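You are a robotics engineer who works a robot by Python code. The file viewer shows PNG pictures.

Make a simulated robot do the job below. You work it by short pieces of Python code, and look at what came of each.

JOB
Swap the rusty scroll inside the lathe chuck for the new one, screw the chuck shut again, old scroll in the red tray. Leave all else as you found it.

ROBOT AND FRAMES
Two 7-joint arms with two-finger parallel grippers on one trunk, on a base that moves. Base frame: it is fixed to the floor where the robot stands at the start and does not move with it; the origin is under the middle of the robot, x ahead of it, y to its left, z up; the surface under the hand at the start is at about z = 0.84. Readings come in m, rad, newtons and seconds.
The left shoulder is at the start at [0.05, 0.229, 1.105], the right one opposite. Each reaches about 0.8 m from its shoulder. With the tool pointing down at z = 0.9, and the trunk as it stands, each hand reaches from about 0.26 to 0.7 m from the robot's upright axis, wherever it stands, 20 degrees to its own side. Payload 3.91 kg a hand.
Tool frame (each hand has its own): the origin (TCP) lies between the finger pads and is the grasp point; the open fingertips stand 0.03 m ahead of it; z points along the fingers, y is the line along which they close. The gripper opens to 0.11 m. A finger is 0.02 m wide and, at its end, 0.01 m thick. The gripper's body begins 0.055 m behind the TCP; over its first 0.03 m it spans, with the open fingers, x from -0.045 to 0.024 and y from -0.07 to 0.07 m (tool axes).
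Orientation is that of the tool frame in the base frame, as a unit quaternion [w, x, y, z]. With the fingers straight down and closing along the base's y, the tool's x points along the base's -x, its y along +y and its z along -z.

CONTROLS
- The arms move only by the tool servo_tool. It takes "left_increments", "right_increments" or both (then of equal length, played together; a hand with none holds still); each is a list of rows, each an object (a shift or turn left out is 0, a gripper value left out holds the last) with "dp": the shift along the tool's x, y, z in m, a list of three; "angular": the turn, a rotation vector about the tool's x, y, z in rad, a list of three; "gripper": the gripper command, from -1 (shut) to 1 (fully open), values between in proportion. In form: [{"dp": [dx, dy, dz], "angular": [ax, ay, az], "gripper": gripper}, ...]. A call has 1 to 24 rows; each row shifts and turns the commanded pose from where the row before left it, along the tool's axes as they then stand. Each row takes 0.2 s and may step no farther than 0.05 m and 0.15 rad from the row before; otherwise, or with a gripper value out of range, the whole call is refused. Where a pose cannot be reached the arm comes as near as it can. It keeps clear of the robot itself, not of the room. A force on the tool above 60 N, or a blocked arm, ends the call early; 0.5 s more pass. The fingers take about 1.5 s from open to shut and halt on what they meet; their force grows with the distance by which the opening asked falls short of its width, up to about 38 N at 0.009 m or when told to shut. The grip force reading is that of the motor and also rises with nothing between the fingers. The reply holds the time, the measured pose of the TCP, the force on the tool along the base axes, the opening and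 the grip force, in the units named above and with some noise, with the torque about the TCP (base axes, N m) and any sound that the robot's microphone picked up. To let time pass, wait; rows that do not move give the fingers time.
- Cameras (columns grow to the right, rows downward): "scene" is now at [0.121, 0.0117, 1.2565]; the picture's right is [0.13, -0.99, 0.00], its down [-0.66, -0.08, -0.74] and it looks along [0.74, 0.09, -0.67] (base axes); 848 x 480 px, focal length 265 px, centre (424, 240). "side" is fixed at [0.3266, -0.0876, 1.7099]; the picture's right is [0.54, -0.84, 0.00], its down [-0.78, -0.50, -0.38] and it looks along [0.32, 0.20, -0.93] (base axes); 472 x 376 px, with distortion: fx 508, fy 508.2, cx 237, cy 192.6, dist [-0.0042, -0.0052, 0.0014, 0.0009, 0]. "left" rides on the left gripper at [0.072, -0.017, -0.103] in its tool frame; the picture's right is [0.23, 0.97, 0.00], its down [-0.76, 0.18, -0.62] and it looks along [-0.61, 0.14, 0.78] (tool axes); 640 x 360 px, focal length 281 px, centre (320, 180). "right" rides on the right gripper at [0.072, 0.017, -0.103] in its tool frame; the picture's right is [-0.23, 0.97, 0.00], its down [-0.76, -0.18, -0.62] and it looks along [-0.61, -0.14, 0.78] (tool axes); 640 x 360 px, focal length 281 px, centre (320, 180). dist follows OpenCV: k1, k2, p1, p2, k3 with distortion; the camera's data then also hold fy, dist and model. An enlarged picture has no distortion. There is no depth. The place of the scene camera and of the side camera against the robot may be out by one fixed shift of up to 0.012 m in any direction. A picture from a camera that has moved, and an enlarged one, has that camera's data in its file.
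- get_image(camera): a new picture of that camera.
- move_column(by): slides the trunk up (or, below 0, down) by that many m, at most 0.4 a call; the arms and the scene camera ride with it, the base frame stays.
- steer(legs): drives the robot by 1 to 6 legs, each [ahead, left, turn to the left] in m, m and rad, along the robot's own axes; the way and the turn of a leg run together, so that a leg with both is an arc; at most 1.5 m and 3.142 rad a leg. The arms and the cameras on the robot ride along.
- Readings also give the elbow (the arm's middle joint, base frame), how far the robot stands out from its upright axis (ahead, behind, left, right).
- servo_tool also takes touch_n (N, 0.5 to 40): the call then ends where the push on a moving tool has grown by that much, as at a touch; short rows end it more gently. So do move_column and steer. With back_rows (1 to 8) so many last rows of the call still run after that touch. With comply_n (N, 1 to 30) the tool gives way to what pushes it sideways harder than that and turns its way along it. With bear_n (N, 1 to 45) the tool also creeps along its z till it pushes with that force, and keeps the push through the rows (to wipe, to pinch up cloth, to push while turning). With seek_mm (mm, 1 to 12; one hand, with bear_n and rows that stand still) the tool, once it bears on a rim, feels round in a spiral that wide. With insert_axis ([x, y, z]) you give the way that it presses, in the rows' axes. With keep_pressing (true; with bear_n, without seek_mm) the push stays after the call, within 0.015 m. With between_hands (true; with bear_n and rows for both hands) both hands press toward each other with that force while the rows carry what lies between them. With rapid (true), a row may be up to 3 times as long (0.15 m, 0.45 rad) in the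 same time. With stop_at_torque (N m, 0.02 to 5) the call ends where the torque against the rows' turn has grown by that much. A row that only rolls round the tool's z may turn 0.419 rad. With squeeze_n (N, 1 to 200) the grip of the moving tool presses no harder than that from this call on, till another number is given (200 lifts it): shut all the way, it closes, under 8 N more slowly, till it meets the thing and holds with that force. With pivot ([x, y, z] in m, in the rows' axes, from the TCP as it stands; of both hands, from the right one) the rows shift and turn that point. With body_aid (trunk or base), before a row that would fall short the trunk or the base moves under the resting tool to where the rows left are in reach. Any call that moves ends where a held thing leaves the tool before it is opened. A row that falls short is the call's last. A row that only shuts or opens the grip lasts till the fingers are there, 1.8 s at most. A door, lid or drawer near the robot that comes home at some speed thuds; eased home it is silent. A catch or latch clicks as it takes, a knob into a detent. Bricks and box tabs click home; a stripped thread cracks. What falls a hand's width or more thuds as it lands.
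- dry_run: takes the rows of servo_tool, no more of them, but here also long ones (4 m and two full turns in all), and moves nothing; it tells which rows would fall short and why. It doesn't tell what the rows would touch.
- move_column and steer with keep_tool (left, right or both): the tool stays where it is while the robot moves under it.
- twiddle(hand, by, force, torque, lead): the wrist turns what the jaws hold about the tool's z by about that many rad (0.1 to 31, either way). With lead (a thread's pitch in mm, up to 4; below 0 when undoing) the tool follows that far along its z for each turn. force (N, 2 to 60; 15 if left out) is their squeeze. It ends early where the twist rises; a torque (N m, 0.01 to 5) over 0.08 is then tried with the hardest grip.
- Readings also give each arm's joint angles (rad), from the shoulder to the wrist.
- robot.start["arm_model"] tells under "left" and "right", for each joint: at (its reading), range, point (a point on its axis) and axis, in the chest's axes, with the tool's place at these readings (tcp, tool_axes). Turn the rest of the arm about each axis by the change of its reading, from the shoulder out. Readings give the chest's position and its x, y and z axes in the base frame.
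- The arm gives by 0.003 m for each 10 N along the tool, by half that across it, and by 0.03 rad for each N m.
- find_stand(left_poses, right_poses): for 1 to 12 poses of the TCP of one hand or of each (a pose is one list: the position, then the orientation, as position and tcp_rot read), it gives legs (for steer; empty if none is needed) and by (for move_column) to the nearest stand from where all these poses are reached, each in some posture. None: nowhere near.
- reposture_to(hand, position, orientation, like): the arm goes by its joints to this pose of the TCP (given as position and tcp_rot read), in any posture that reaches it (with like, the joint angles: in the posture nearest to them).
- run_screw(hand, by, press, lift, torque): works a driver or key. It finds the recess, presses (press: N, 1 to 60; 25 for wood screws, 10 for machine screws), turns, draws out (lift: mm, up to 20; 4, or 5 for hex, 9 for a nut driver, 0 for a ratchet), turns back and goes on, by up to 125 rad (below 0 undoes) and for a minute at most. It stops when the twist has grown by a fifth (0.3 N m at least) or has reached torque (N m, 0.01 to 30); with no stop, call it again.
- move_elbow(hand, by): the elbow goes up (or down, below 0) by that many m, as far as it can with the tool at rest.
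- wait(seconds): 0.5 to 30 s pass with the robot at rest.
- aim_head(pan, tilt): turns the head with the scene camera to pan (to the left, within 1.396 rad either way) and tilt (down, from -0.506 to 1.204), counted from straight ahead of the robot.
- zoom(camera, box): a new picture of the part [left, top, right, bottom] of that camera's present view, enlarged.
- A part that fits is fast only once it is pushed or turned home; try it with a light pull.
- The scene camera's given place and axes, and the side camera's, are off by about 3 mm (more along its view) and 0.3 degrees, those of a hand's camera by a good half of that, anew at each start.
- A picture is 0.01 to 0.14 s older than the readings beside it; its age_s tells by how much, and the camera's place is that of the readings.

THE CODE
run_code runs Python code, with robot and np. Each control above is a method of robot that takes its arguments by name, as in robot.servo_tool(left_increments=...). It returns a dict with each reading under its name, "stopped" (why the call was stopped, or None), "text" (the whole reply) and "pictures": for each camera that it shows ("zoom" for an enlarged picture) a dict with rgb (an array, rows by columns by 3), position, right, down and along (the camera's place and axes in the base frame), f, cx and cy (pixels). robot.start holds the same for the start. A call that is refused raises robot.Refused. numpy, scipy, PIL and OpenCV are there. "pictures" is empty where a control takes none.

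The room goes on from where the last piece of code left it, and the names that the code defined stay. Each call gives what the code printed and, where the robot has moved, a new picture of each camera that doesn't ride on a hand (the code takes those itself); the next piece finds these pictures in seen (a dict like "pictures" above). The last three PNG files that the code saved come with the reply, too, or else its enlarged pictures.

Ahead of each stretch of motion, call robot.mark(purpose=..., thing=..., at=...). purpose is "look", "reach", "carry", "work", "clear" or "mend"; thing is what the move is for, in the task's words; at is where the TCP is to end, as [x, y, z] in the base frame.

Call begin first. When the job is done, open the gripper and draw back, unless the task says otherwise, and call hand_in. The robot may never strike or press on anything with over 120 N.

Request:
begin()

```text
The code runs in /workdir/runs/start0.
t: 0.0
left_position: [0.492, 0.2171, 1.0443]
left_tcp_rot: [0.0, 0.0, 1.0, -0.001]
left_wrist_force: [-0.5, 0.5, 0.3]
left_moment: [0.0, 0.0, 0.03]
left_finger_gap: 0.11
left_grasp_force: 0.1
left_joint angles: [1.648, 0.719, -1.271, 1.567, -1.511, 1.922, -2.274]
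left_elbow: [0.2958, 0.4183, 1.1321]
right_position: [0.3857, -0.1587, 1.0012]
right_tcp_rot: [0.0, 0.0, 1.0, 0.0]
right_wrist_force: [-1.1, -0.3, 0.3]
right_moment: [-0.01, -0.02, -0.01]
right_finger_gap: 0.1101
right_grasp_force: 0.2
right_joint angles: [1.36, 0.7, -1.021, 2.042, -1.531, 2.011, -1.834]
right_elbow: [0.2958, -0.4164, 1.062]
trunk travel left (down, up): [-0.325, 0.178]
robot x, y, heading: [0.0022, -0.0003, -0.001]
stands out: [0.54, 0.295, 0.489, 0.485]
chest position: [0.0004, 0.0001, 1.1052]
chest axes: [[1.0, 0.0, 0.0], [0.0, 1.0, 0.0], [0.0, 0.0, 1.0]]
head pan, tilt: [0.127, 0.735]
at 0 s; pictures: scene, side
```

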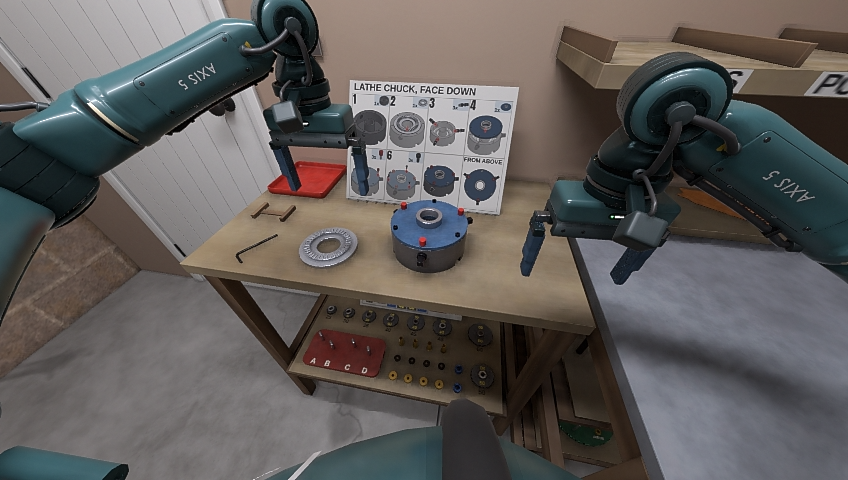

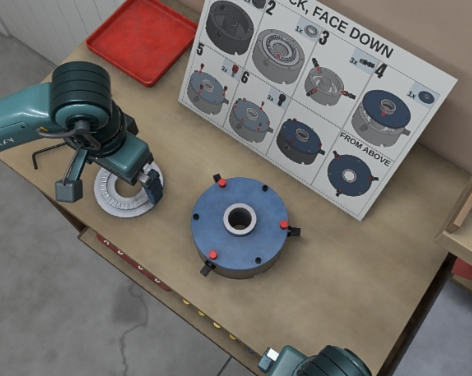

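```python
from PIL import Image
import os
def sv(p,name,scale=1):
    im=Image.fromarray(np.asarray(p['rgb']).astype(np.uint8))
    if scale!=1: im=im.resize((int(im.width*scale),int(im.height*scale)),Image.LANCZOS)
    im.save(name)
def Z(cam,box,name):
    r=robot.zoom(camera=cam,box=box); p=r['pictures']['zoom']; sv(p,name); return p
p=Z('scene',[340,75,525,220],'a.png'); print(p['rgb'].shape,{k:v for k,v in p.items() if k!='rgb'})
p=Z('side',[170,0,472,230],'b.png')
p=Z('scene',[375,185,485,285],'c.png')
print(robot.start.keys()); print(robot.start['arm_model'])
```

```text
(480, 848, 3) {'position': array([0.121 , 0.0117, 1.2565]), 'right': array([ 0.1266, -0.992 ,  0.    ]), 'down': array([-0.6646, -0.0848, -0.7424]), 'along': array([ 0.7364,  0.094 , -0.67  ]), 'f': 877.0, 'cx': 395.9, 'cy': 546.2, 'age_s': 0.043}
dict_keys(['stopped', 'text', 't', 'left_position', 'left_tcp_rot', 'left_wrist_force', 'left_moment', 'left_finger_gap', 'left_grasp_force', 'left_joint angles', 'left_elbow', 'right_position', 'right_tcp_rot', 'right_wrist_force', 'right_moment', 'right_finger_gap', 'right_grasp_force', 'right_joint angles', 'right_elbow', 'trunk travel left (down, up)', 'robot x, y, heading', 'stands out', 'chest position', 'chest axes', 'head pan, tilt', 'pictures', 'arm_model'])
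{'left': {'at': [1.64777, 0.71942, -1.27043, 1.56748, -1.51076, 1.92126, -2.27399], 'range': [[-1.15192, 2.96706], [-0.40143, 2.56563], [-2.56563, 2.56563], [0.03491, 2.51327], [-2.86234, 2.86234], [-2.00713, 2.00713], [-3.00197, 3.00197]], 'point': [[0.05, 0.1646, 0.0], [0.05, 0.229, 0.0], [0.1197, 0.2903, 0.0054], [0.2946, 0.4189, 0.0248], [0.3678, 0.3634, 0.0589], [0.4917, 0.2173, 0.129], [0.4917, 0.2173, 0.074]], 'axis': [[0.0, -1.0, 0.0], [-0.077, 0.0, 0.997], [-0.7499, -0.659, -0.0579], [0.2679, -0.2225, -0.9374], [-0.6073, 0.7163, -0.3436], [0.7627, 0.6468, 0.0004], [-0.0004, -0.0001, 1.0]], 'slides': [False, False, False, False, False, False, False], 'tcp': [0.4918, 0.2173, -0.061], 'tool_axes': [[-1.0, -0.0002, -0.0004], [-0.0002, 1.0, 0.0001], [0.0004, 0.0001, -1.0]]}, 'right': {'at': [1.35979, 0.69953, -1.02154, 2.04169, -1.5303, 2.00992, -1.83504], 'range': [[-1.15192, 2.96706], [-0.40143, 2.56563], [-2.56563, 2.56563], [0.03491, 2.51327], [-2.86234, 2.86234], [-2.00713, 2.00713], [-3.00197, 3.00197]], 'point': [[0.05, -0.1646, 0.0], [0.05, -0.229, 0.0], [0.1196, -0.2889, -0.0149], [0.2949, -0.4155, -0.0418], [0.3368, -0.3372, -0.0002], [0.385, -0.159, 0.0865], [0.385, -0.159, 0.0315]], 'axis': [[0.0, -1.0, 0.0], [-0.2095, 0.0, -0.9778], [0.7482, -0.6438, -0.1603], [-0.15, -0.3995, 0.9044], [0.2365, 0.8737, 0.4252], [-0.9653, 0.2612, 0.0001], [-0.0001, 0.0, -1.0]], 'slides': [False, False, False, False, False, False, False], 'tcp': [0.385, -0.159, -0.1035], 'tool_axes': [[-1.0, 0.0001, 0.0001], [0.0001, 1.0, 0.0], [-0.0001, 0.0, -1.0]]}}
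at 0 s; pictures: a.png, b.png, c.png
```

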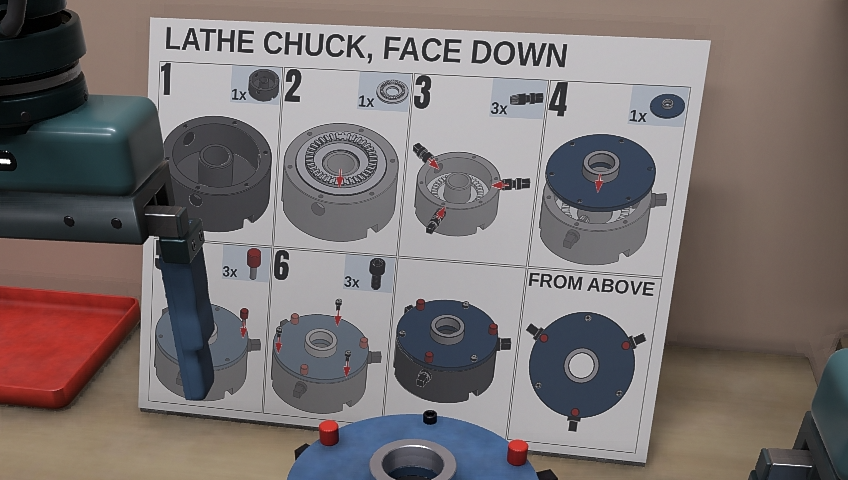

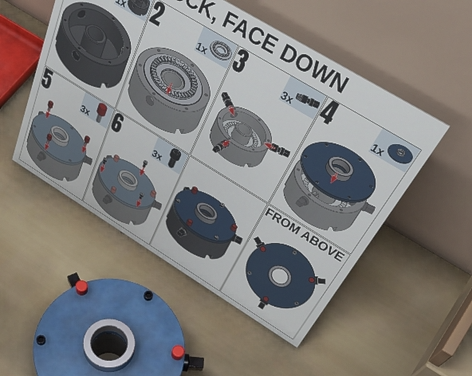

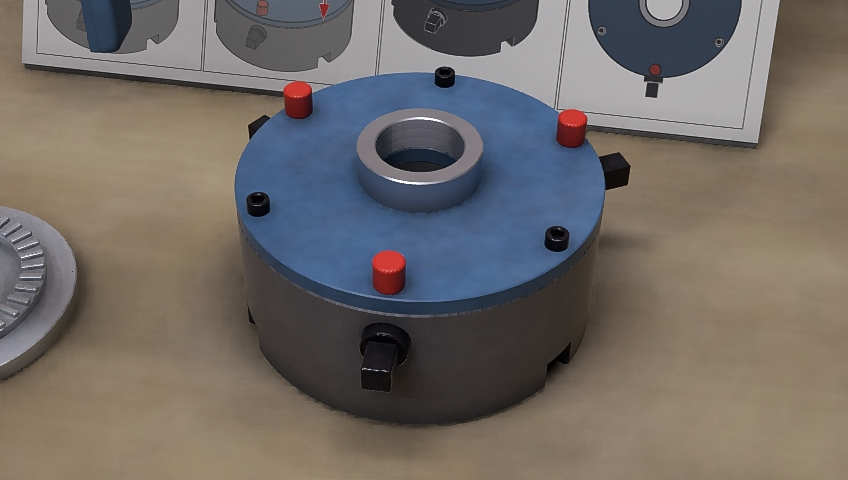

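```python
p=Z('scene',[345,90,440,155],'a.png')
p=Z('scene',[420,90,515,160],'b.png')
p=Z('scene',[345,145,440,210],'c.png')
```

```text
at 0 s; pictures: a.png, b.png, c.png
```

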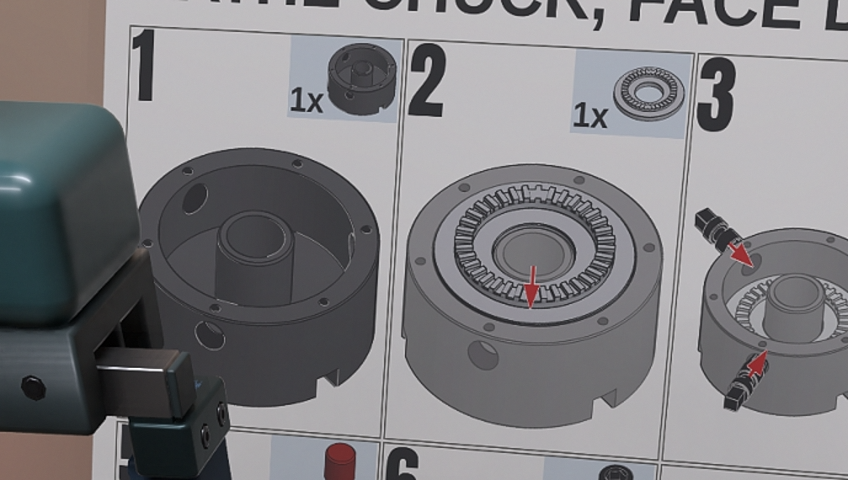

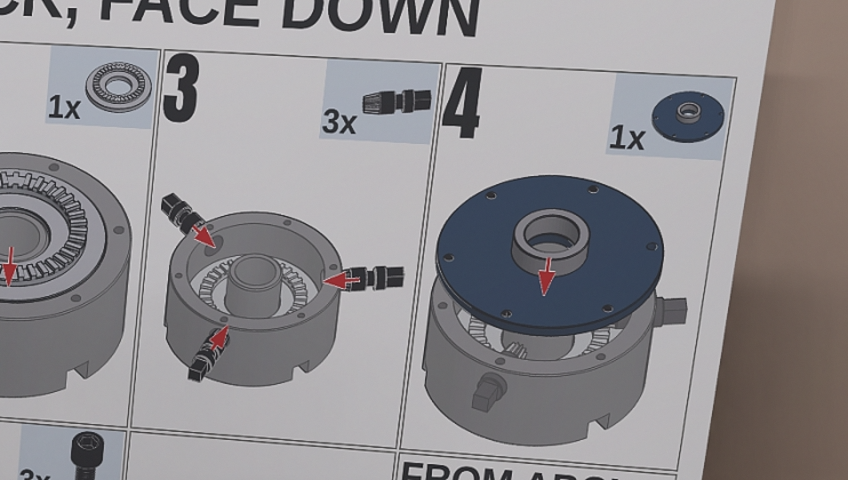

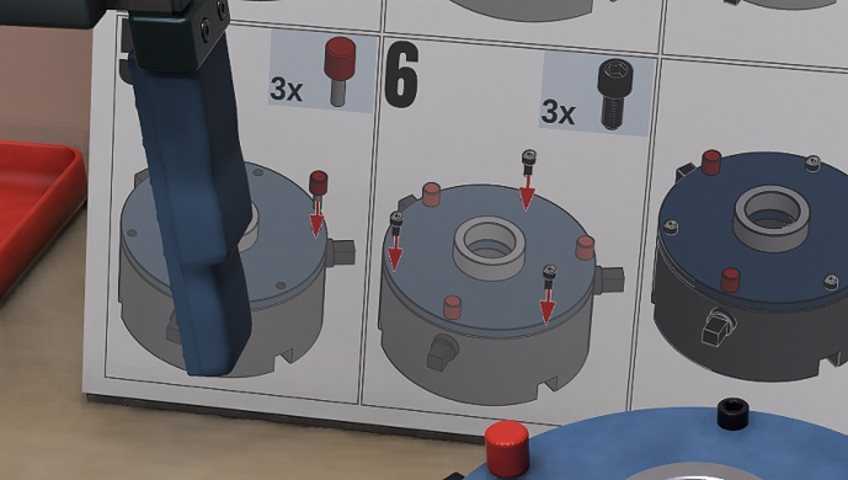

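```python
p=Z('scene',[220,185,370,280],'a.png')
p=Z('side',[175,160,315,290],'b.png')
p=Z('side',[180,50,290,150],'c.png')
```

```text
at 0 s; pictures: a.png, b.png, c.png
```

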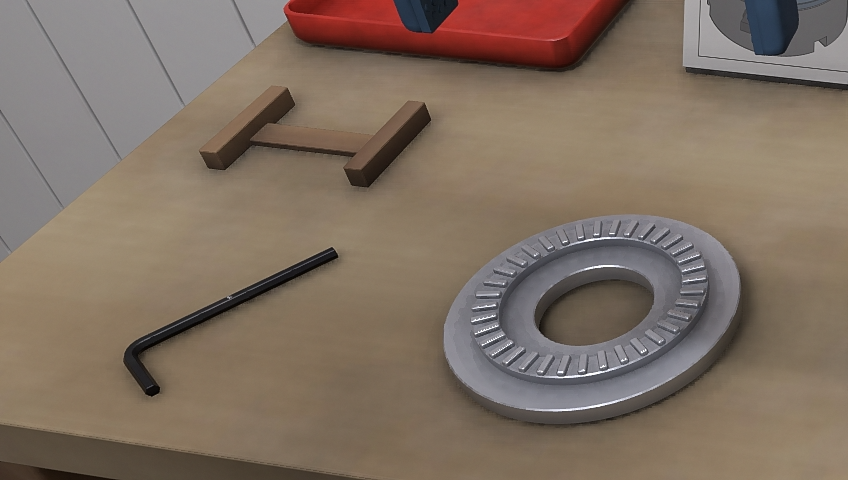

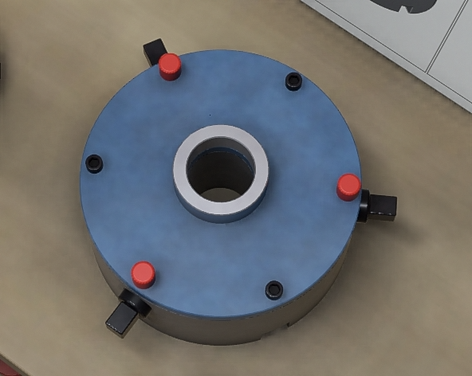

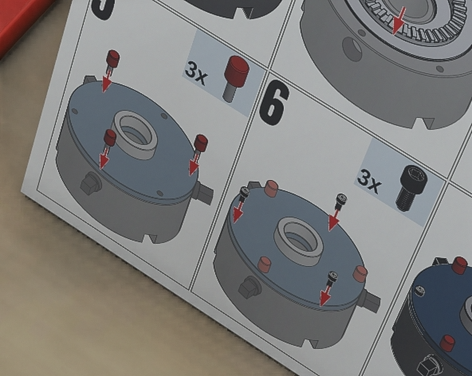

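```python
def G(cam,name=None,scale=1):
    r=robot.get_image(camera=cam); p=r['pictures'][cam]
    if name: sv(p,name,scale)
    return p
pl=G('left','a.png',1.5); pr=G('right','b.png',1.5)
for p in (pl,pr): print({k:v for k,v in p.items() if k!='rgb'})
ps=G('side'); print({k:v for k,v in ps.items() if k!='rgb'})
pc=G('scene'); print({k:v for k,v in pc.items() if k!='rgb'})
print([m for m in dir(robot) if not m.startswith('_')])
```

```text
{'position': array([0.4189, 0.1994, 1.1463]), 'right': array([-0.2267,  0.974 ,  0.0012]), 'down': array([0.7614, 0.1765, 0.6238]), 'along': array([ 0.6074,  0.1423, -0.7816]), 'f': 281.0, 'cx': 320.0, 'cy': 180.0, 'age_s': 0.025}
{'position': array([ 0.31  , -0.1425,  1.1047]), 'right': array([ 2.270e-01,  9.739e-01, -1.000e-04]), 'down': array([ 0.7611, -0.1773,  0.6239]), 'along': array([ 0.6076, -0.1416, -0.7815]), 'f': 281.0, 'cx': 320.0, 'cy': 180.0, 'age_s': 0.026}
{'position': array([ 0.3266, -0.0876,  1.7099]), 'right': array([ 0.5405, -0.8414,  0.    ]), 'down': array([-0.7793, -0.5006, -0.377 ]), 'along': array([ 0.3172,  0.2038, -0.9262]), 'f': 508.0, 'cx': 237.0, 'cy': 192.6, 'fy': 508.2, 'dist': array([-0.0042, -0.0052,  0.0014,  0.0009,  0.    ]), 'model': 'radial', 'age_s': 0.045}
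{'position': array([0.121 , 0.0117, 1.2565]), 'right': array([ 0.1266, -0.992 ,  0.    ]), 'down': array([-0.6646, -0.0848, -0.7424]), 'along': array([ 0.7364,  0.094 , -0.67  ]), 'f': 264.9, 'cx': 424.0, 'cy': 240.0, 'age_s': 0.043}
['Refused', 'start']
at 0 s; pictures: a.png, b.png
```

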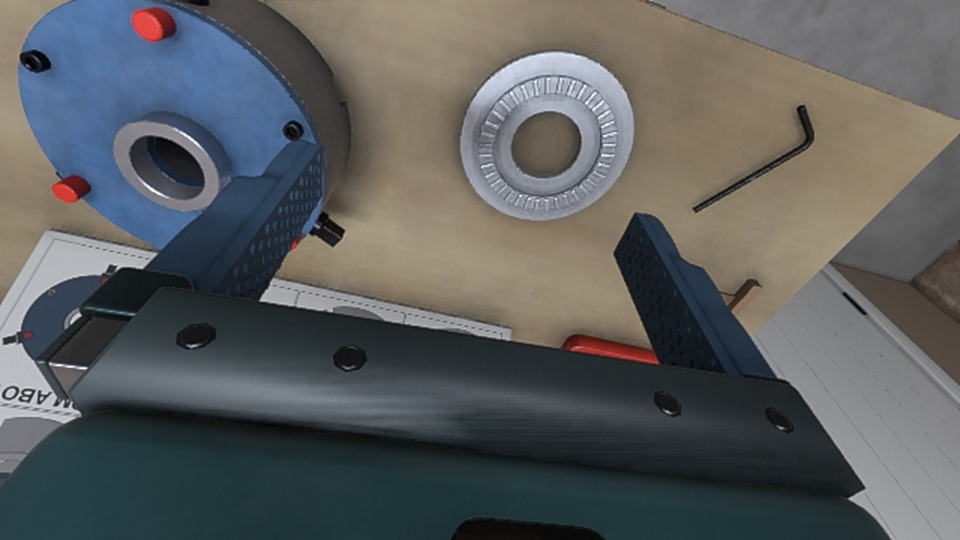

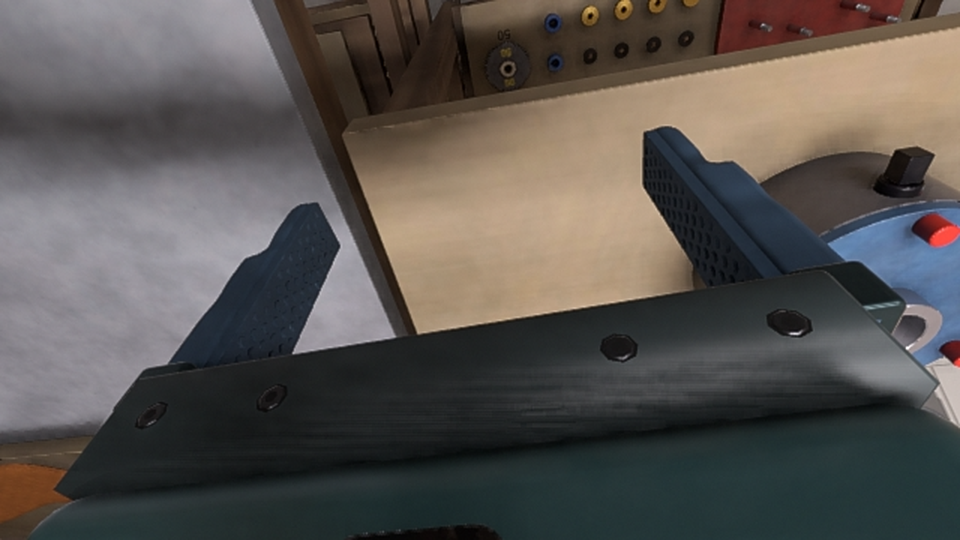

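```python
import cv2
from scipy.spatial.transform import Rotation as Rot
from scipy.optimize import least_squares
def ray(p,u,v):
    fy=p.get('fy',p['f'])
    x=(u-p['cx'])/p['f']; y=(v-p['cy'])/fy
    if 'dist' in p:
        K=np.array([[p['f'],0,p['cx']],[0,fy,p['cy']],[0,0,1]])
        x,y=cv2.undistortPoints(np.array([[[u,v]]],float),K,np.array(p['dist']))[0,0]
    d=np.array(p['along'])+x*np.array(p['right'])+y*np.array(p['down'])
    return np.array(p['position']),d/np.linalg.norm(d)
def onz(p,u,v,z):
    o,d=ray(p,u,v); return o+d*(z-o[2])/d[2]
def proj(p,X):
    X=np.atleast_2d(X)-np.array(p['position'])
    zz=X@np.array(p['along'])
    return np.stack([p['cx']+p['f']*(X@np.array(p['right']))/zz,p['cy']+p.get('fy',p['f'])*(X@np.array(p['down']))/zz],-1)
def tri(obs):
    A=np.zeros((3,3));b=np.zeros(3);R=[]
    for p,u,v in obs:
        o,d=ray(p,u,v);M=np.eye(3)-np.outer(d,d);A+=M;b+=M@o;R.append((o,M))
    X=np.linalg.solve(A,b)
    return X,[round(float(np.linalg.norm(M@(X-o)))*1000,1) for o,M in R]
np.set_printoptions(precision=4,suppress=True)
L1=Z('left',[0,0,250,180],'a.png'); print({k:v for k,v in L1.items() if k!='rgb'},L1['rgb'].shape)
L2=Z('left',[290,20,570,160],'b.png')
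S1=Z('side',[180,165,310,285],'c.png'); print({k:v for k,v in S1.items() if k!='rgb'},S1['rgb'].shape)
C1=robot.zoom(camera='scene',box=[375,190,485,280])['pictures']['zoom']
C2=robot.zoom(camera='scene',box=[220,185,370,280])['pictures']['zoom']
```

```text
{'position': array([0.4189, 0.1994, 1.1463]), 'right': array([-0.2267,  0.974 ,  0.0012]), 'down': array([0.7614, 0.1765, 0.6238]), 'along': array([ 0.6074,  0.1423, -0.7816]), 'f': 561.9, 'cx': 640.0, 'cy': 360.0, 'age_s': 0.025} (360, 640, 3)
{'position': array([ 0.3266, -0.0876,  1.7099]), 'right': array([ 0.5405, -0.8414,  0.    ]), 'down': array([-0.7793, -0.5006, -0.377 ]), 'along': array([ 0.3172,  0.2038, -0.9262]), 'f': 1593.9, 'cx': 210.9, 'cy': 86.6, 'age_s': 0.045} (376, 472, 3)
at 0 s; pictures: a.png, b.png, c.png
```

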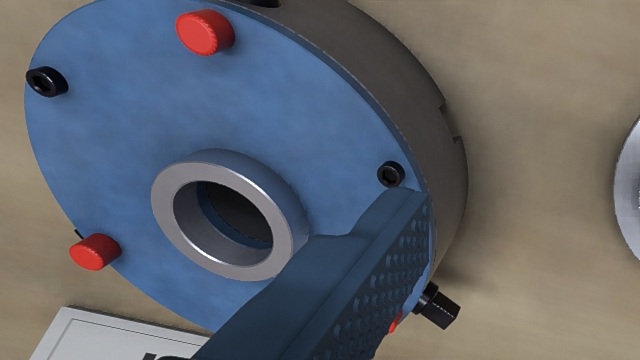

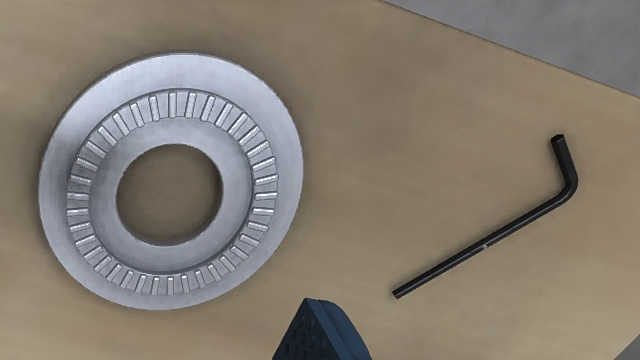

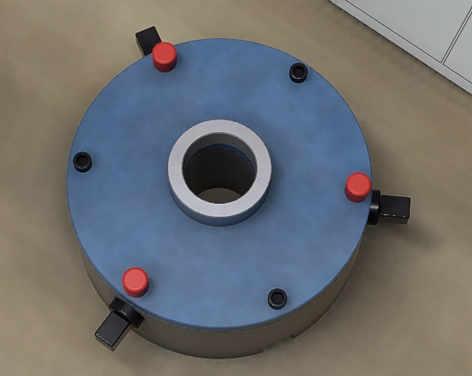

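```python
R1=robot.zoom(camera='right',box=[480,70,640,260])['pictures']['zoom']
sv(C1,'a.png',1.5); sv(S1,'b.png',2.5); sv(L1,'c.png',2)
```

```text
at 0 s; pictures: a.png, b.png, c.png
```

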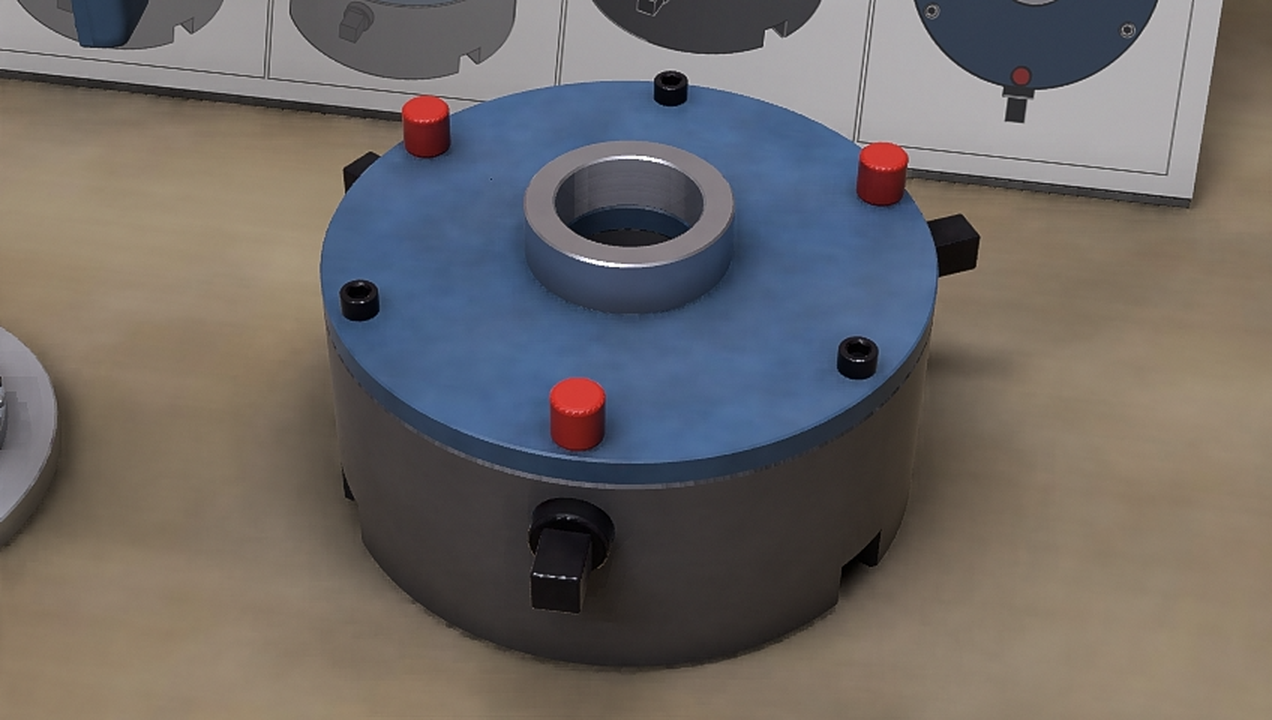

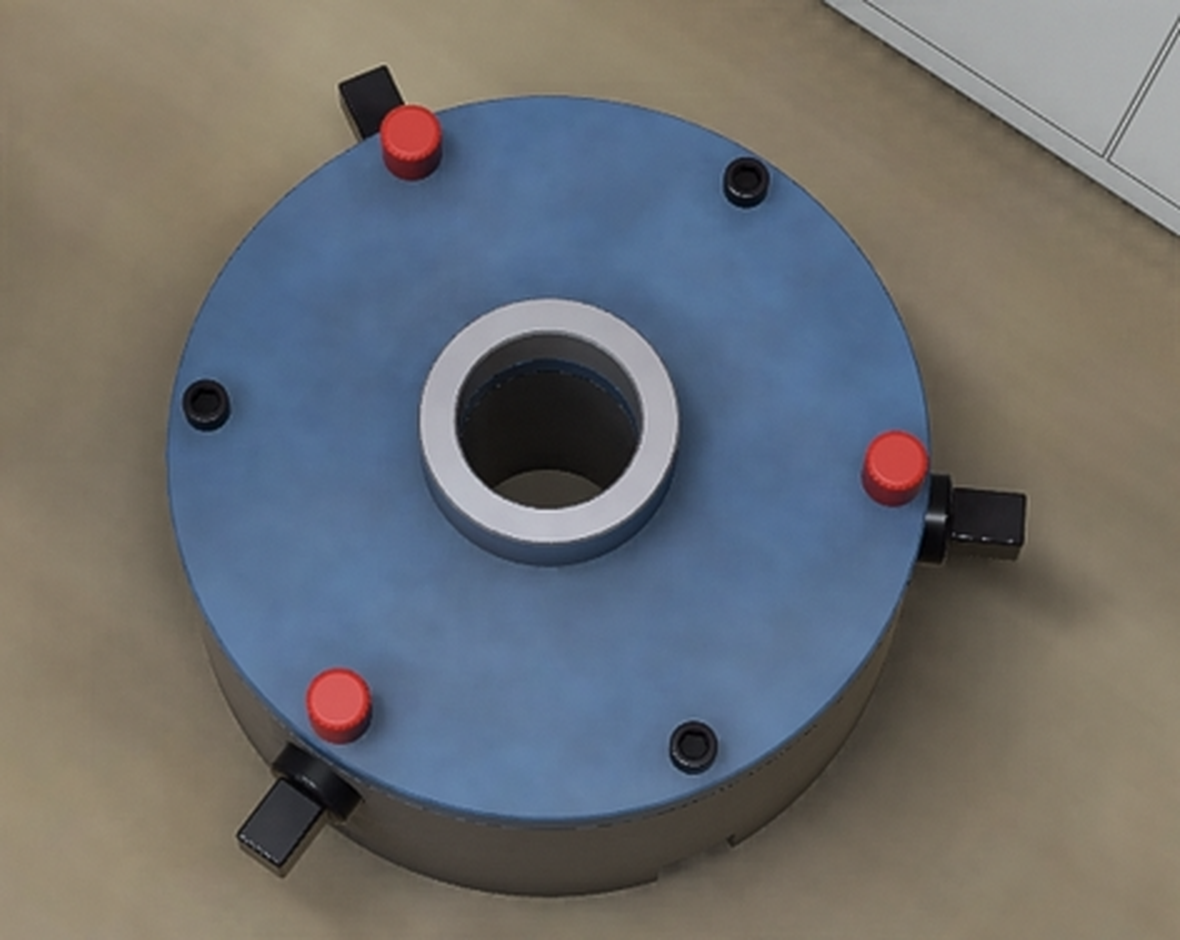

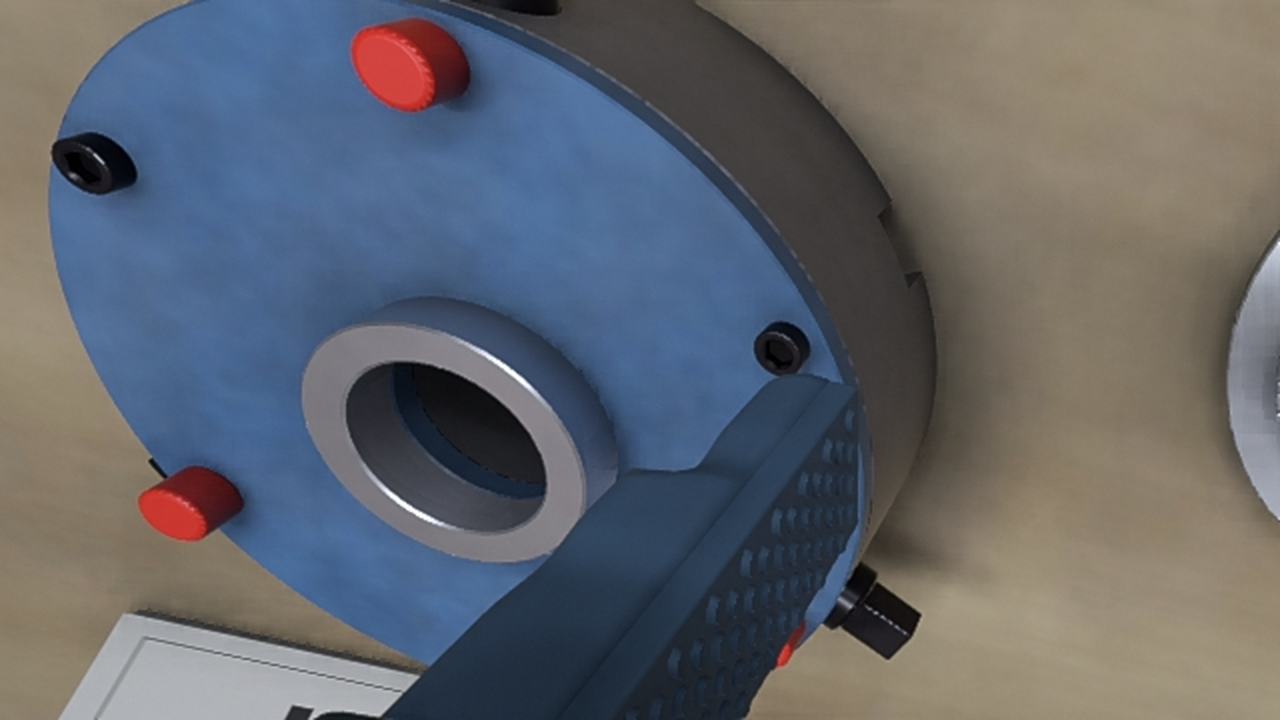

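```python
F={'pinA':[(578,394),(338,699),(392,68)],'pinB':[(883,156),(896,459),(173,512)],'pinC':[(425,108),(411,133),None],
's1':[(359,291),(205,402),(778,352)],'s2':[(858,349),(693,744),(82,165)],'s3':[(671,80),(746,179),None],'hub':[(630,202),(549,420),(443,443)]}
cams=[(C1,1.5),(S1,2.5),(L1,2)]
for k,v in F.items():
    obs=[(c,uv[0]/s,uv[1]/s) for (c,s),uv in zip(cams,v) if uv]
    print(k,*tri(obs), 'sc+side',*tri(obs[:2]), *(('side+left',*tri(obs[1:]),'sc+left',*tri([obs[0],obs[2]])) if len(obs)==3 else ()))
```

```text
pinA [0.485  0.0601 0.9273] [0.5, 0.4, 0.3] sc+side [0.4856 0.0603 0.9264] [0.3, 0.3] side+left [0.4851 0.0598 0.9274] [0.2, 0.2] sc+left [0.4846 0.0603 0.9277] [0.3, 0.3]
pinB [ 0.5893 -0.0085  0.9266] [0.9, 1.2, 1.5] sc+side [ 0.5909 -0.0082  0.9256] [0.5, 0.5] side+left [ 0.5896 -0.0092  0.9258] [1.2, 1.2] sc+left [ 0.5868 -0.0074  0.9282] [0.4, 0.4]
pinC [0.5981 0.1171 0.9254] [0.7, 0.7] sc+side [0.5981 0.1171 0.9254] [0.7, 0.7]
s1 [0.5241 0.1202 0.9209] [1.1, 0.8, 0.9] sc+side [0.5254 0.1211 0.9188] [0.4, 0.4] side+left [0.5241 0.1197 0.9218] [0.6, 0.6] sc+left [0.5228 0.1202 0.9218] [0.7, 0.7]
s2 [ 0.5175 -0.0044  0.9201] [0.4, 0.6, 0.5] sc+side [ 0.5182 -0.0043  0.9194] [0.3, 0.3] side+left [ 0.5176 -0.0047  0.9198] [0.5, 0.5] sc+left [ 0.5167 -0.0039  0.9207] [0.0, 0.0]
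s3 [0.6304 0.0522 0.9187] [0.6, 0.6] sc+side [0.6304 0.0522 0.9187] [0.6, 0.6]
hub [0.5561 0.0555 0.9305] [0.9, 1.6, 1.6] sc+side [0.5583 0.0563 0.9285] [0.4, 0.4] side+left [0.5563 0.055  0.9303] [1.5, 1.5] sc+left [0.5535 0.0561 0.9322] [0.0, 0.0]
at 0 s; pictures: none, as the robot has not moved
```

```python
C3=robot.zoom(camera='scene',box=[225,222,295,272])['pictures']['zoom']
L3=robot.zoom(camera='left',box=[445,55,565,155])['pictures']['zoom']
C4=robot.zoom(camera='scene',box=[292,220,366,274])['pictures']['zoom']
sv(C3,'a.png',1.5); sv(L3,'b.png',2); sv(C4,'c.png',1.5)
```

```text
at 0 s; pictures: a.png, b.png, c.png
```

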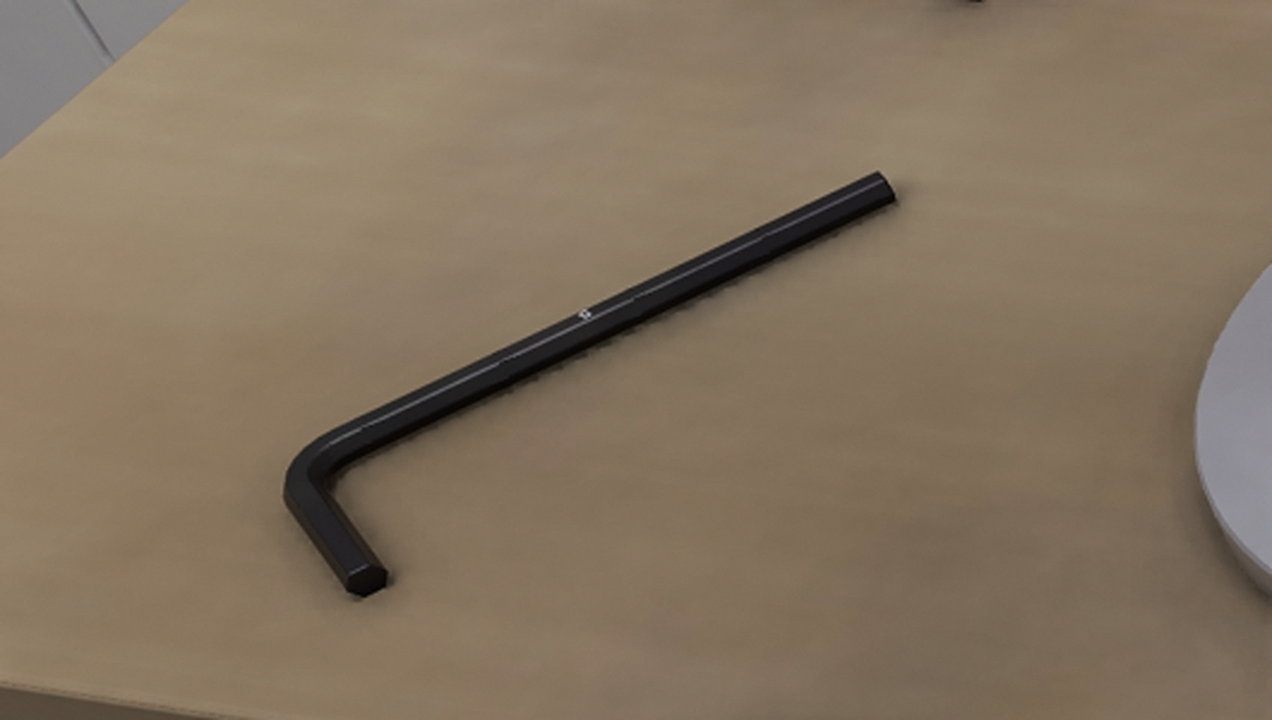

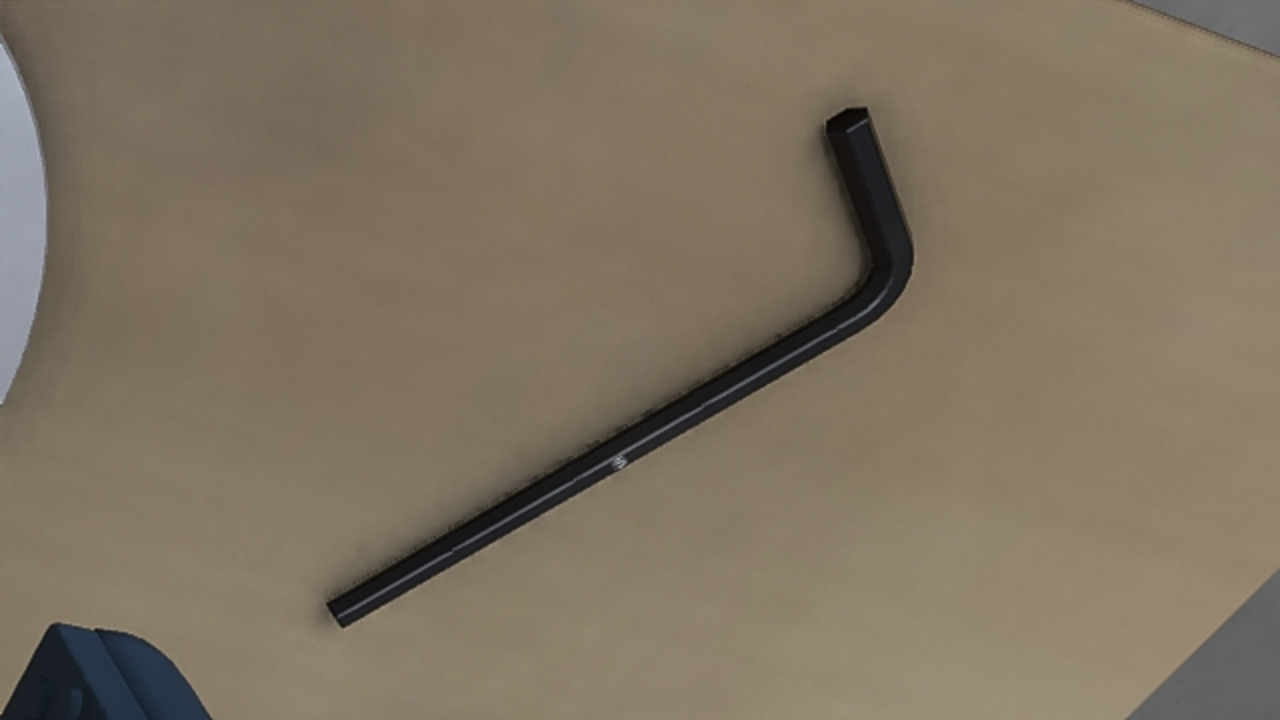

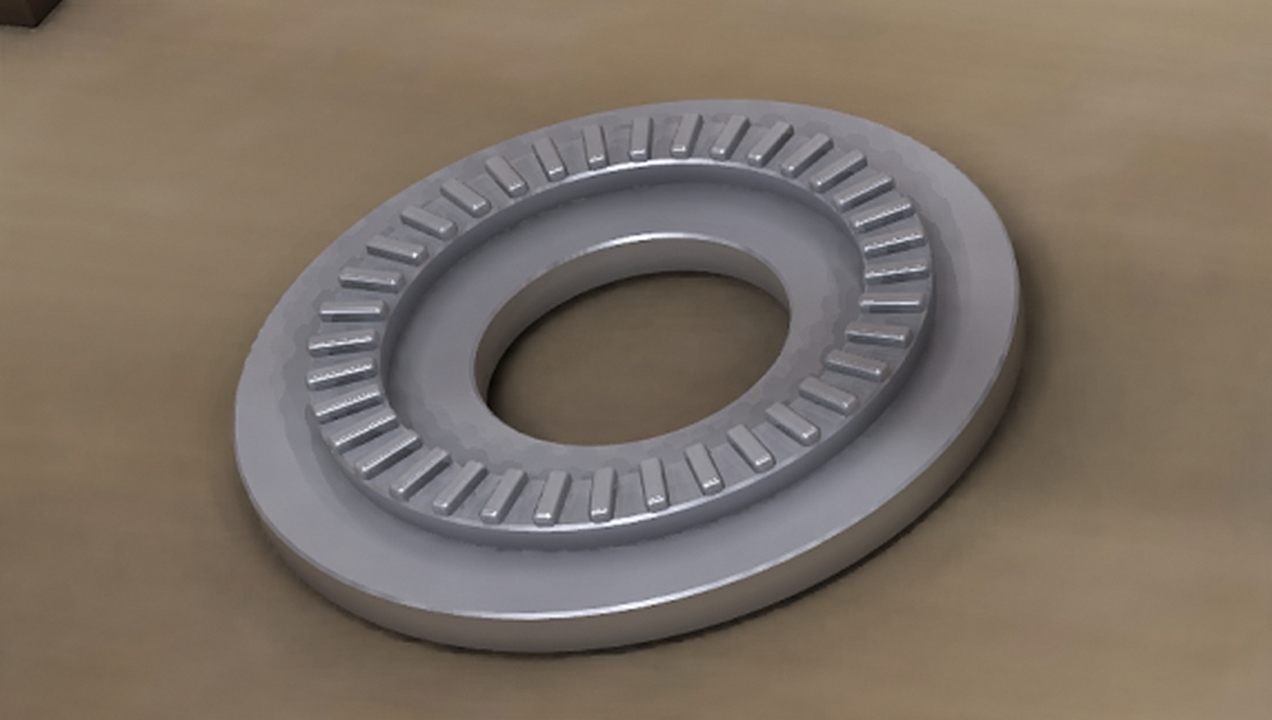

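```python
for k,a,b in [('shortend',(367,580),(847,120)),('longend',(886,187),(335,615)),('5',(585,314),(619,462))]:
    print(k,*tri([(C3,a[0]/1.5,a[1]/1.5),(L3,b[0]/2,b[1]/2)]), onz(C3,a[0]/1.5,a[1]/1.5,0.8425), onz(L3,b[0]/2,b[1]/2,0.8425))
print('corner',onz(L3,908/2,286/2,0.8425))
def fitc(p,pts,z,s=1):
    P=np.array([onz(p,u/s,v/s,z)[:2] for u,v in pts])
    A=np.c_[2*P,np.ones(len(P))];x=np.linalg.lstsq(A,(P**2).sum(1),rcond=None)[0]
    r=np.sqrt(x[2]+x[0]**2+x[1]**2)
    return x[:2],round(r,4),np.round((np.linalg.norm(P-x[:2],axis=1)-r)*1000,1)
for z in (0.845,0.85,0.855):
    print(z,'outer',fitc(C4,[(235,415),(540,617),(1018,270),(730,99),(350,573),(800,553),(400,208),(950,440)],z,1.5))
    print('  inner',fitc(C4,[(472,370),(660,235),(791,315),(590,445),(720,407),(540,274)],z,1.5))
    print('  outerL',fitc(L2,[(39,200),(303,165),(180,53),(160,309),(250,277),(90,84)],z))
    print('  innerL',fitc(L2,[(118,200),(222,190),(175,144),(167,246)],z))
    print('  ring out',fitc(C4,[(306,385),(550,531),(933,270),(700,496),(400,497),(850,404)],z+.004,1.5),'ring in',fitc(C4,[(378,360),(680,162),(867,260),(500,212)],z+.004,1.5))
print('bottom',fitc(C4,[(540,652),(350,607),(800,590),(950,480)],0.84,1.5))
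# H rest, tray
print([onz(C2,*uv,0.85) for uv in [(200,152),(218,153),(288,88),(272,86),(345,168),(362,171),(424,103),(407,100)]])
print([onz(C2,*uv,0.84) for uv in [(208,167),(225,169),(295,103),(352,185),(369,186),(431,119)]])
for uv in [(268,188),(325,195),(348,167),(300,162),(180,264),(594,330),(555,183),(347,199),(500,215)]: print(uv,onz(pc,*uv,0.85 if uv[0]<350 and uv[1]<197 else 0.84))
```

```text
shortend [0.4613 0.4507 0.8357] [2.8, 2.8] [0.4563 0.4474 0.8425] [0.461  0.4419 0.8425]
longend [0.5556 0.4208 0.8365] [2.9, 2.9] [0.5495 0.4186 0.8425] [0.5535 0.4133 0.8425]
5 [0.5179 0.4502 0.8383] [2.9, 2.9] [0.5144 0.4497 0.8425] [0.517  0.4433 0.8425]
corner [0.4806 0.4685 0.8425]
0.845 outer (array([0.528 , 0.2803]), np.float64(0.0633), array([ 1.6,  0.3,  0.3,  0.9, -0.6, -0. , -1.9, -0.6]))
  inner (array([0.5284, 0.2815]), np.float64(0.026), array([ 0.2,  0.1,  0.2,  0.1, -0.3, -0.3]))
  outerL (array([0.5276, 0.2753]), np.float64(0.0638), array([-0.5, -0.3, -0.4, -0.2,  0.5,  0.8]))
  innerL (array([0.5279, 0.2757]), np.float64(0.0254), array([-0.3, -0.3,  0.3,  0.2]))
  ring out (array([0.531 , 0.2836]), np.float64(0.0511), array([-0.1,  1.3,  0.7, -0.2, -0.5, -1.3])) ring in (array([0.529 , 0.2817]), np.float64(0.0402), array([ 0.1,  0.2, -0.1, -0.3]))
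0.85 outer (array([0.523, 0.277]), np.float64(0.0626), array([ 1.6,  0.3,  0.3,  0.9, -0.6, -0. , -1.9, -0.6]))
  inner (array([0.5234, 0.2782]), np.float64(0.0257), array([ 0.2,  0.1,  0.2,  0.1, -0.3, -0.3]))
  outerL (array([0.5258, 0.274 ]), np.float64(0.0628), array([-0.4, -0.3, -0.4, -0.2,  0.5,  0.8]))
  innerL (array([0.5261, 0.2744]), np.float64(0.025), array([-0.3, -0.3,  0.3,  0.2]))
  ring out (array([0.526 , 0.2802]), np.float64(0.0505), array([-0.1,  1.3,  0.7, -0.2, -0.5, -1.2])) ring in (array([0.524 , 0.2784]), np.float64(0.0397), array([ 0.1,  0.2, -0.1, -0.3]))
0.855 outer (array([0.5181, 0.2737]), np.float64(0.0618), array([ 1.5,  0.3,  0.3,  0.9, -0.6, -0. , -1.8, -0.6]))
  inner (array([0.5185, 0.275 ]), np.float64(0.0254), array([ 0.2,  0.1,  0.2,  0.1, -0.3, -0.3]))
  outerL (array([0.524 , 0.2728]), np.float64(0.0617), array([-0.4, -0.3, -0.4, -0.2,  0.5,  0.8]))
  innerL (array([0.5243, 0.2731]), np.float64(0.0246), array([-0.2, -0.3,  0.3,  0.2]))
  ring out (array([0.521 , 0.2769]), np.float64(0.0499), array([-0.1,  1.3,  0.7, -0.2, -0.5, -1.2])) ring in (array([0.519 , 0.2751]), np.float64(0.0392), array([ 0.1,  0.2, -0.1, -0.3]))
bottom (array([0.5235, 0.2789]), np.float64(0.0618), array([ 0.1, -0. , -0.1,  0. ]))
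[array([0.606 , 0.5204, 0.85  ]), array([0.6064, 0.5108, 0.85  ]), array([0.6654, 0.5083, 0.85  ]), array([0.666 , 0.5179, 0.85  ]), array([0.6028, 0.4406, 0.85  ]), array([0.6016, 0.4309, 0.85  ]), array([0.6613, 0.4289, 0.85  ]), array([0.6628, 0.4392, 0.85  ])]
[array([0.6066, 0.521 , 0.84  ]), array([0.6061, 0.5114, 0.84  ]), array([0.6657, 0.5087, 0.84  ]), array([0.6019, 0.4402, 0.84  ]), array([0.6022, 0.4313, 0.84  ]), array([0.6609, 0.4282, 0.84  ])]
(268, 188) [0.7353 0.5505 0.85  ]
(325, 195) [0.7204 0.3698 0.85  ]
(348, 167) [0.8924 0.3628 0.85  ]
(300, 162) [0.907 0.537 0.85 ]
(180, 264) [0.4371 0.5767 0.84  ]
(594, 330) [ 0.3883 -0.2464  0.84  ]
(555, 183) [ 0.8899 -0.2971  0.84  ]
(347, 199) [0.7231 0.3084 0.84  ]
(500, 215) [ 0.701  -0.1151  0.84  ]
at 0 s; pictures: none, as the robot has not moved
```

```python
F1=Z('scene',[505,170,685,295],'a.png'); sv(F1,'a.png',1.5)
F2=Z('scene',[255,95,395,205],'b.png'); sv(F2,'b.png',1.5)
F3=Z('scene',[240,150,360,230],'c.png'); sv(F3,'c.png',1.5)
```

```text
at 0 s; pictures: a.png, b.png, c.png
```

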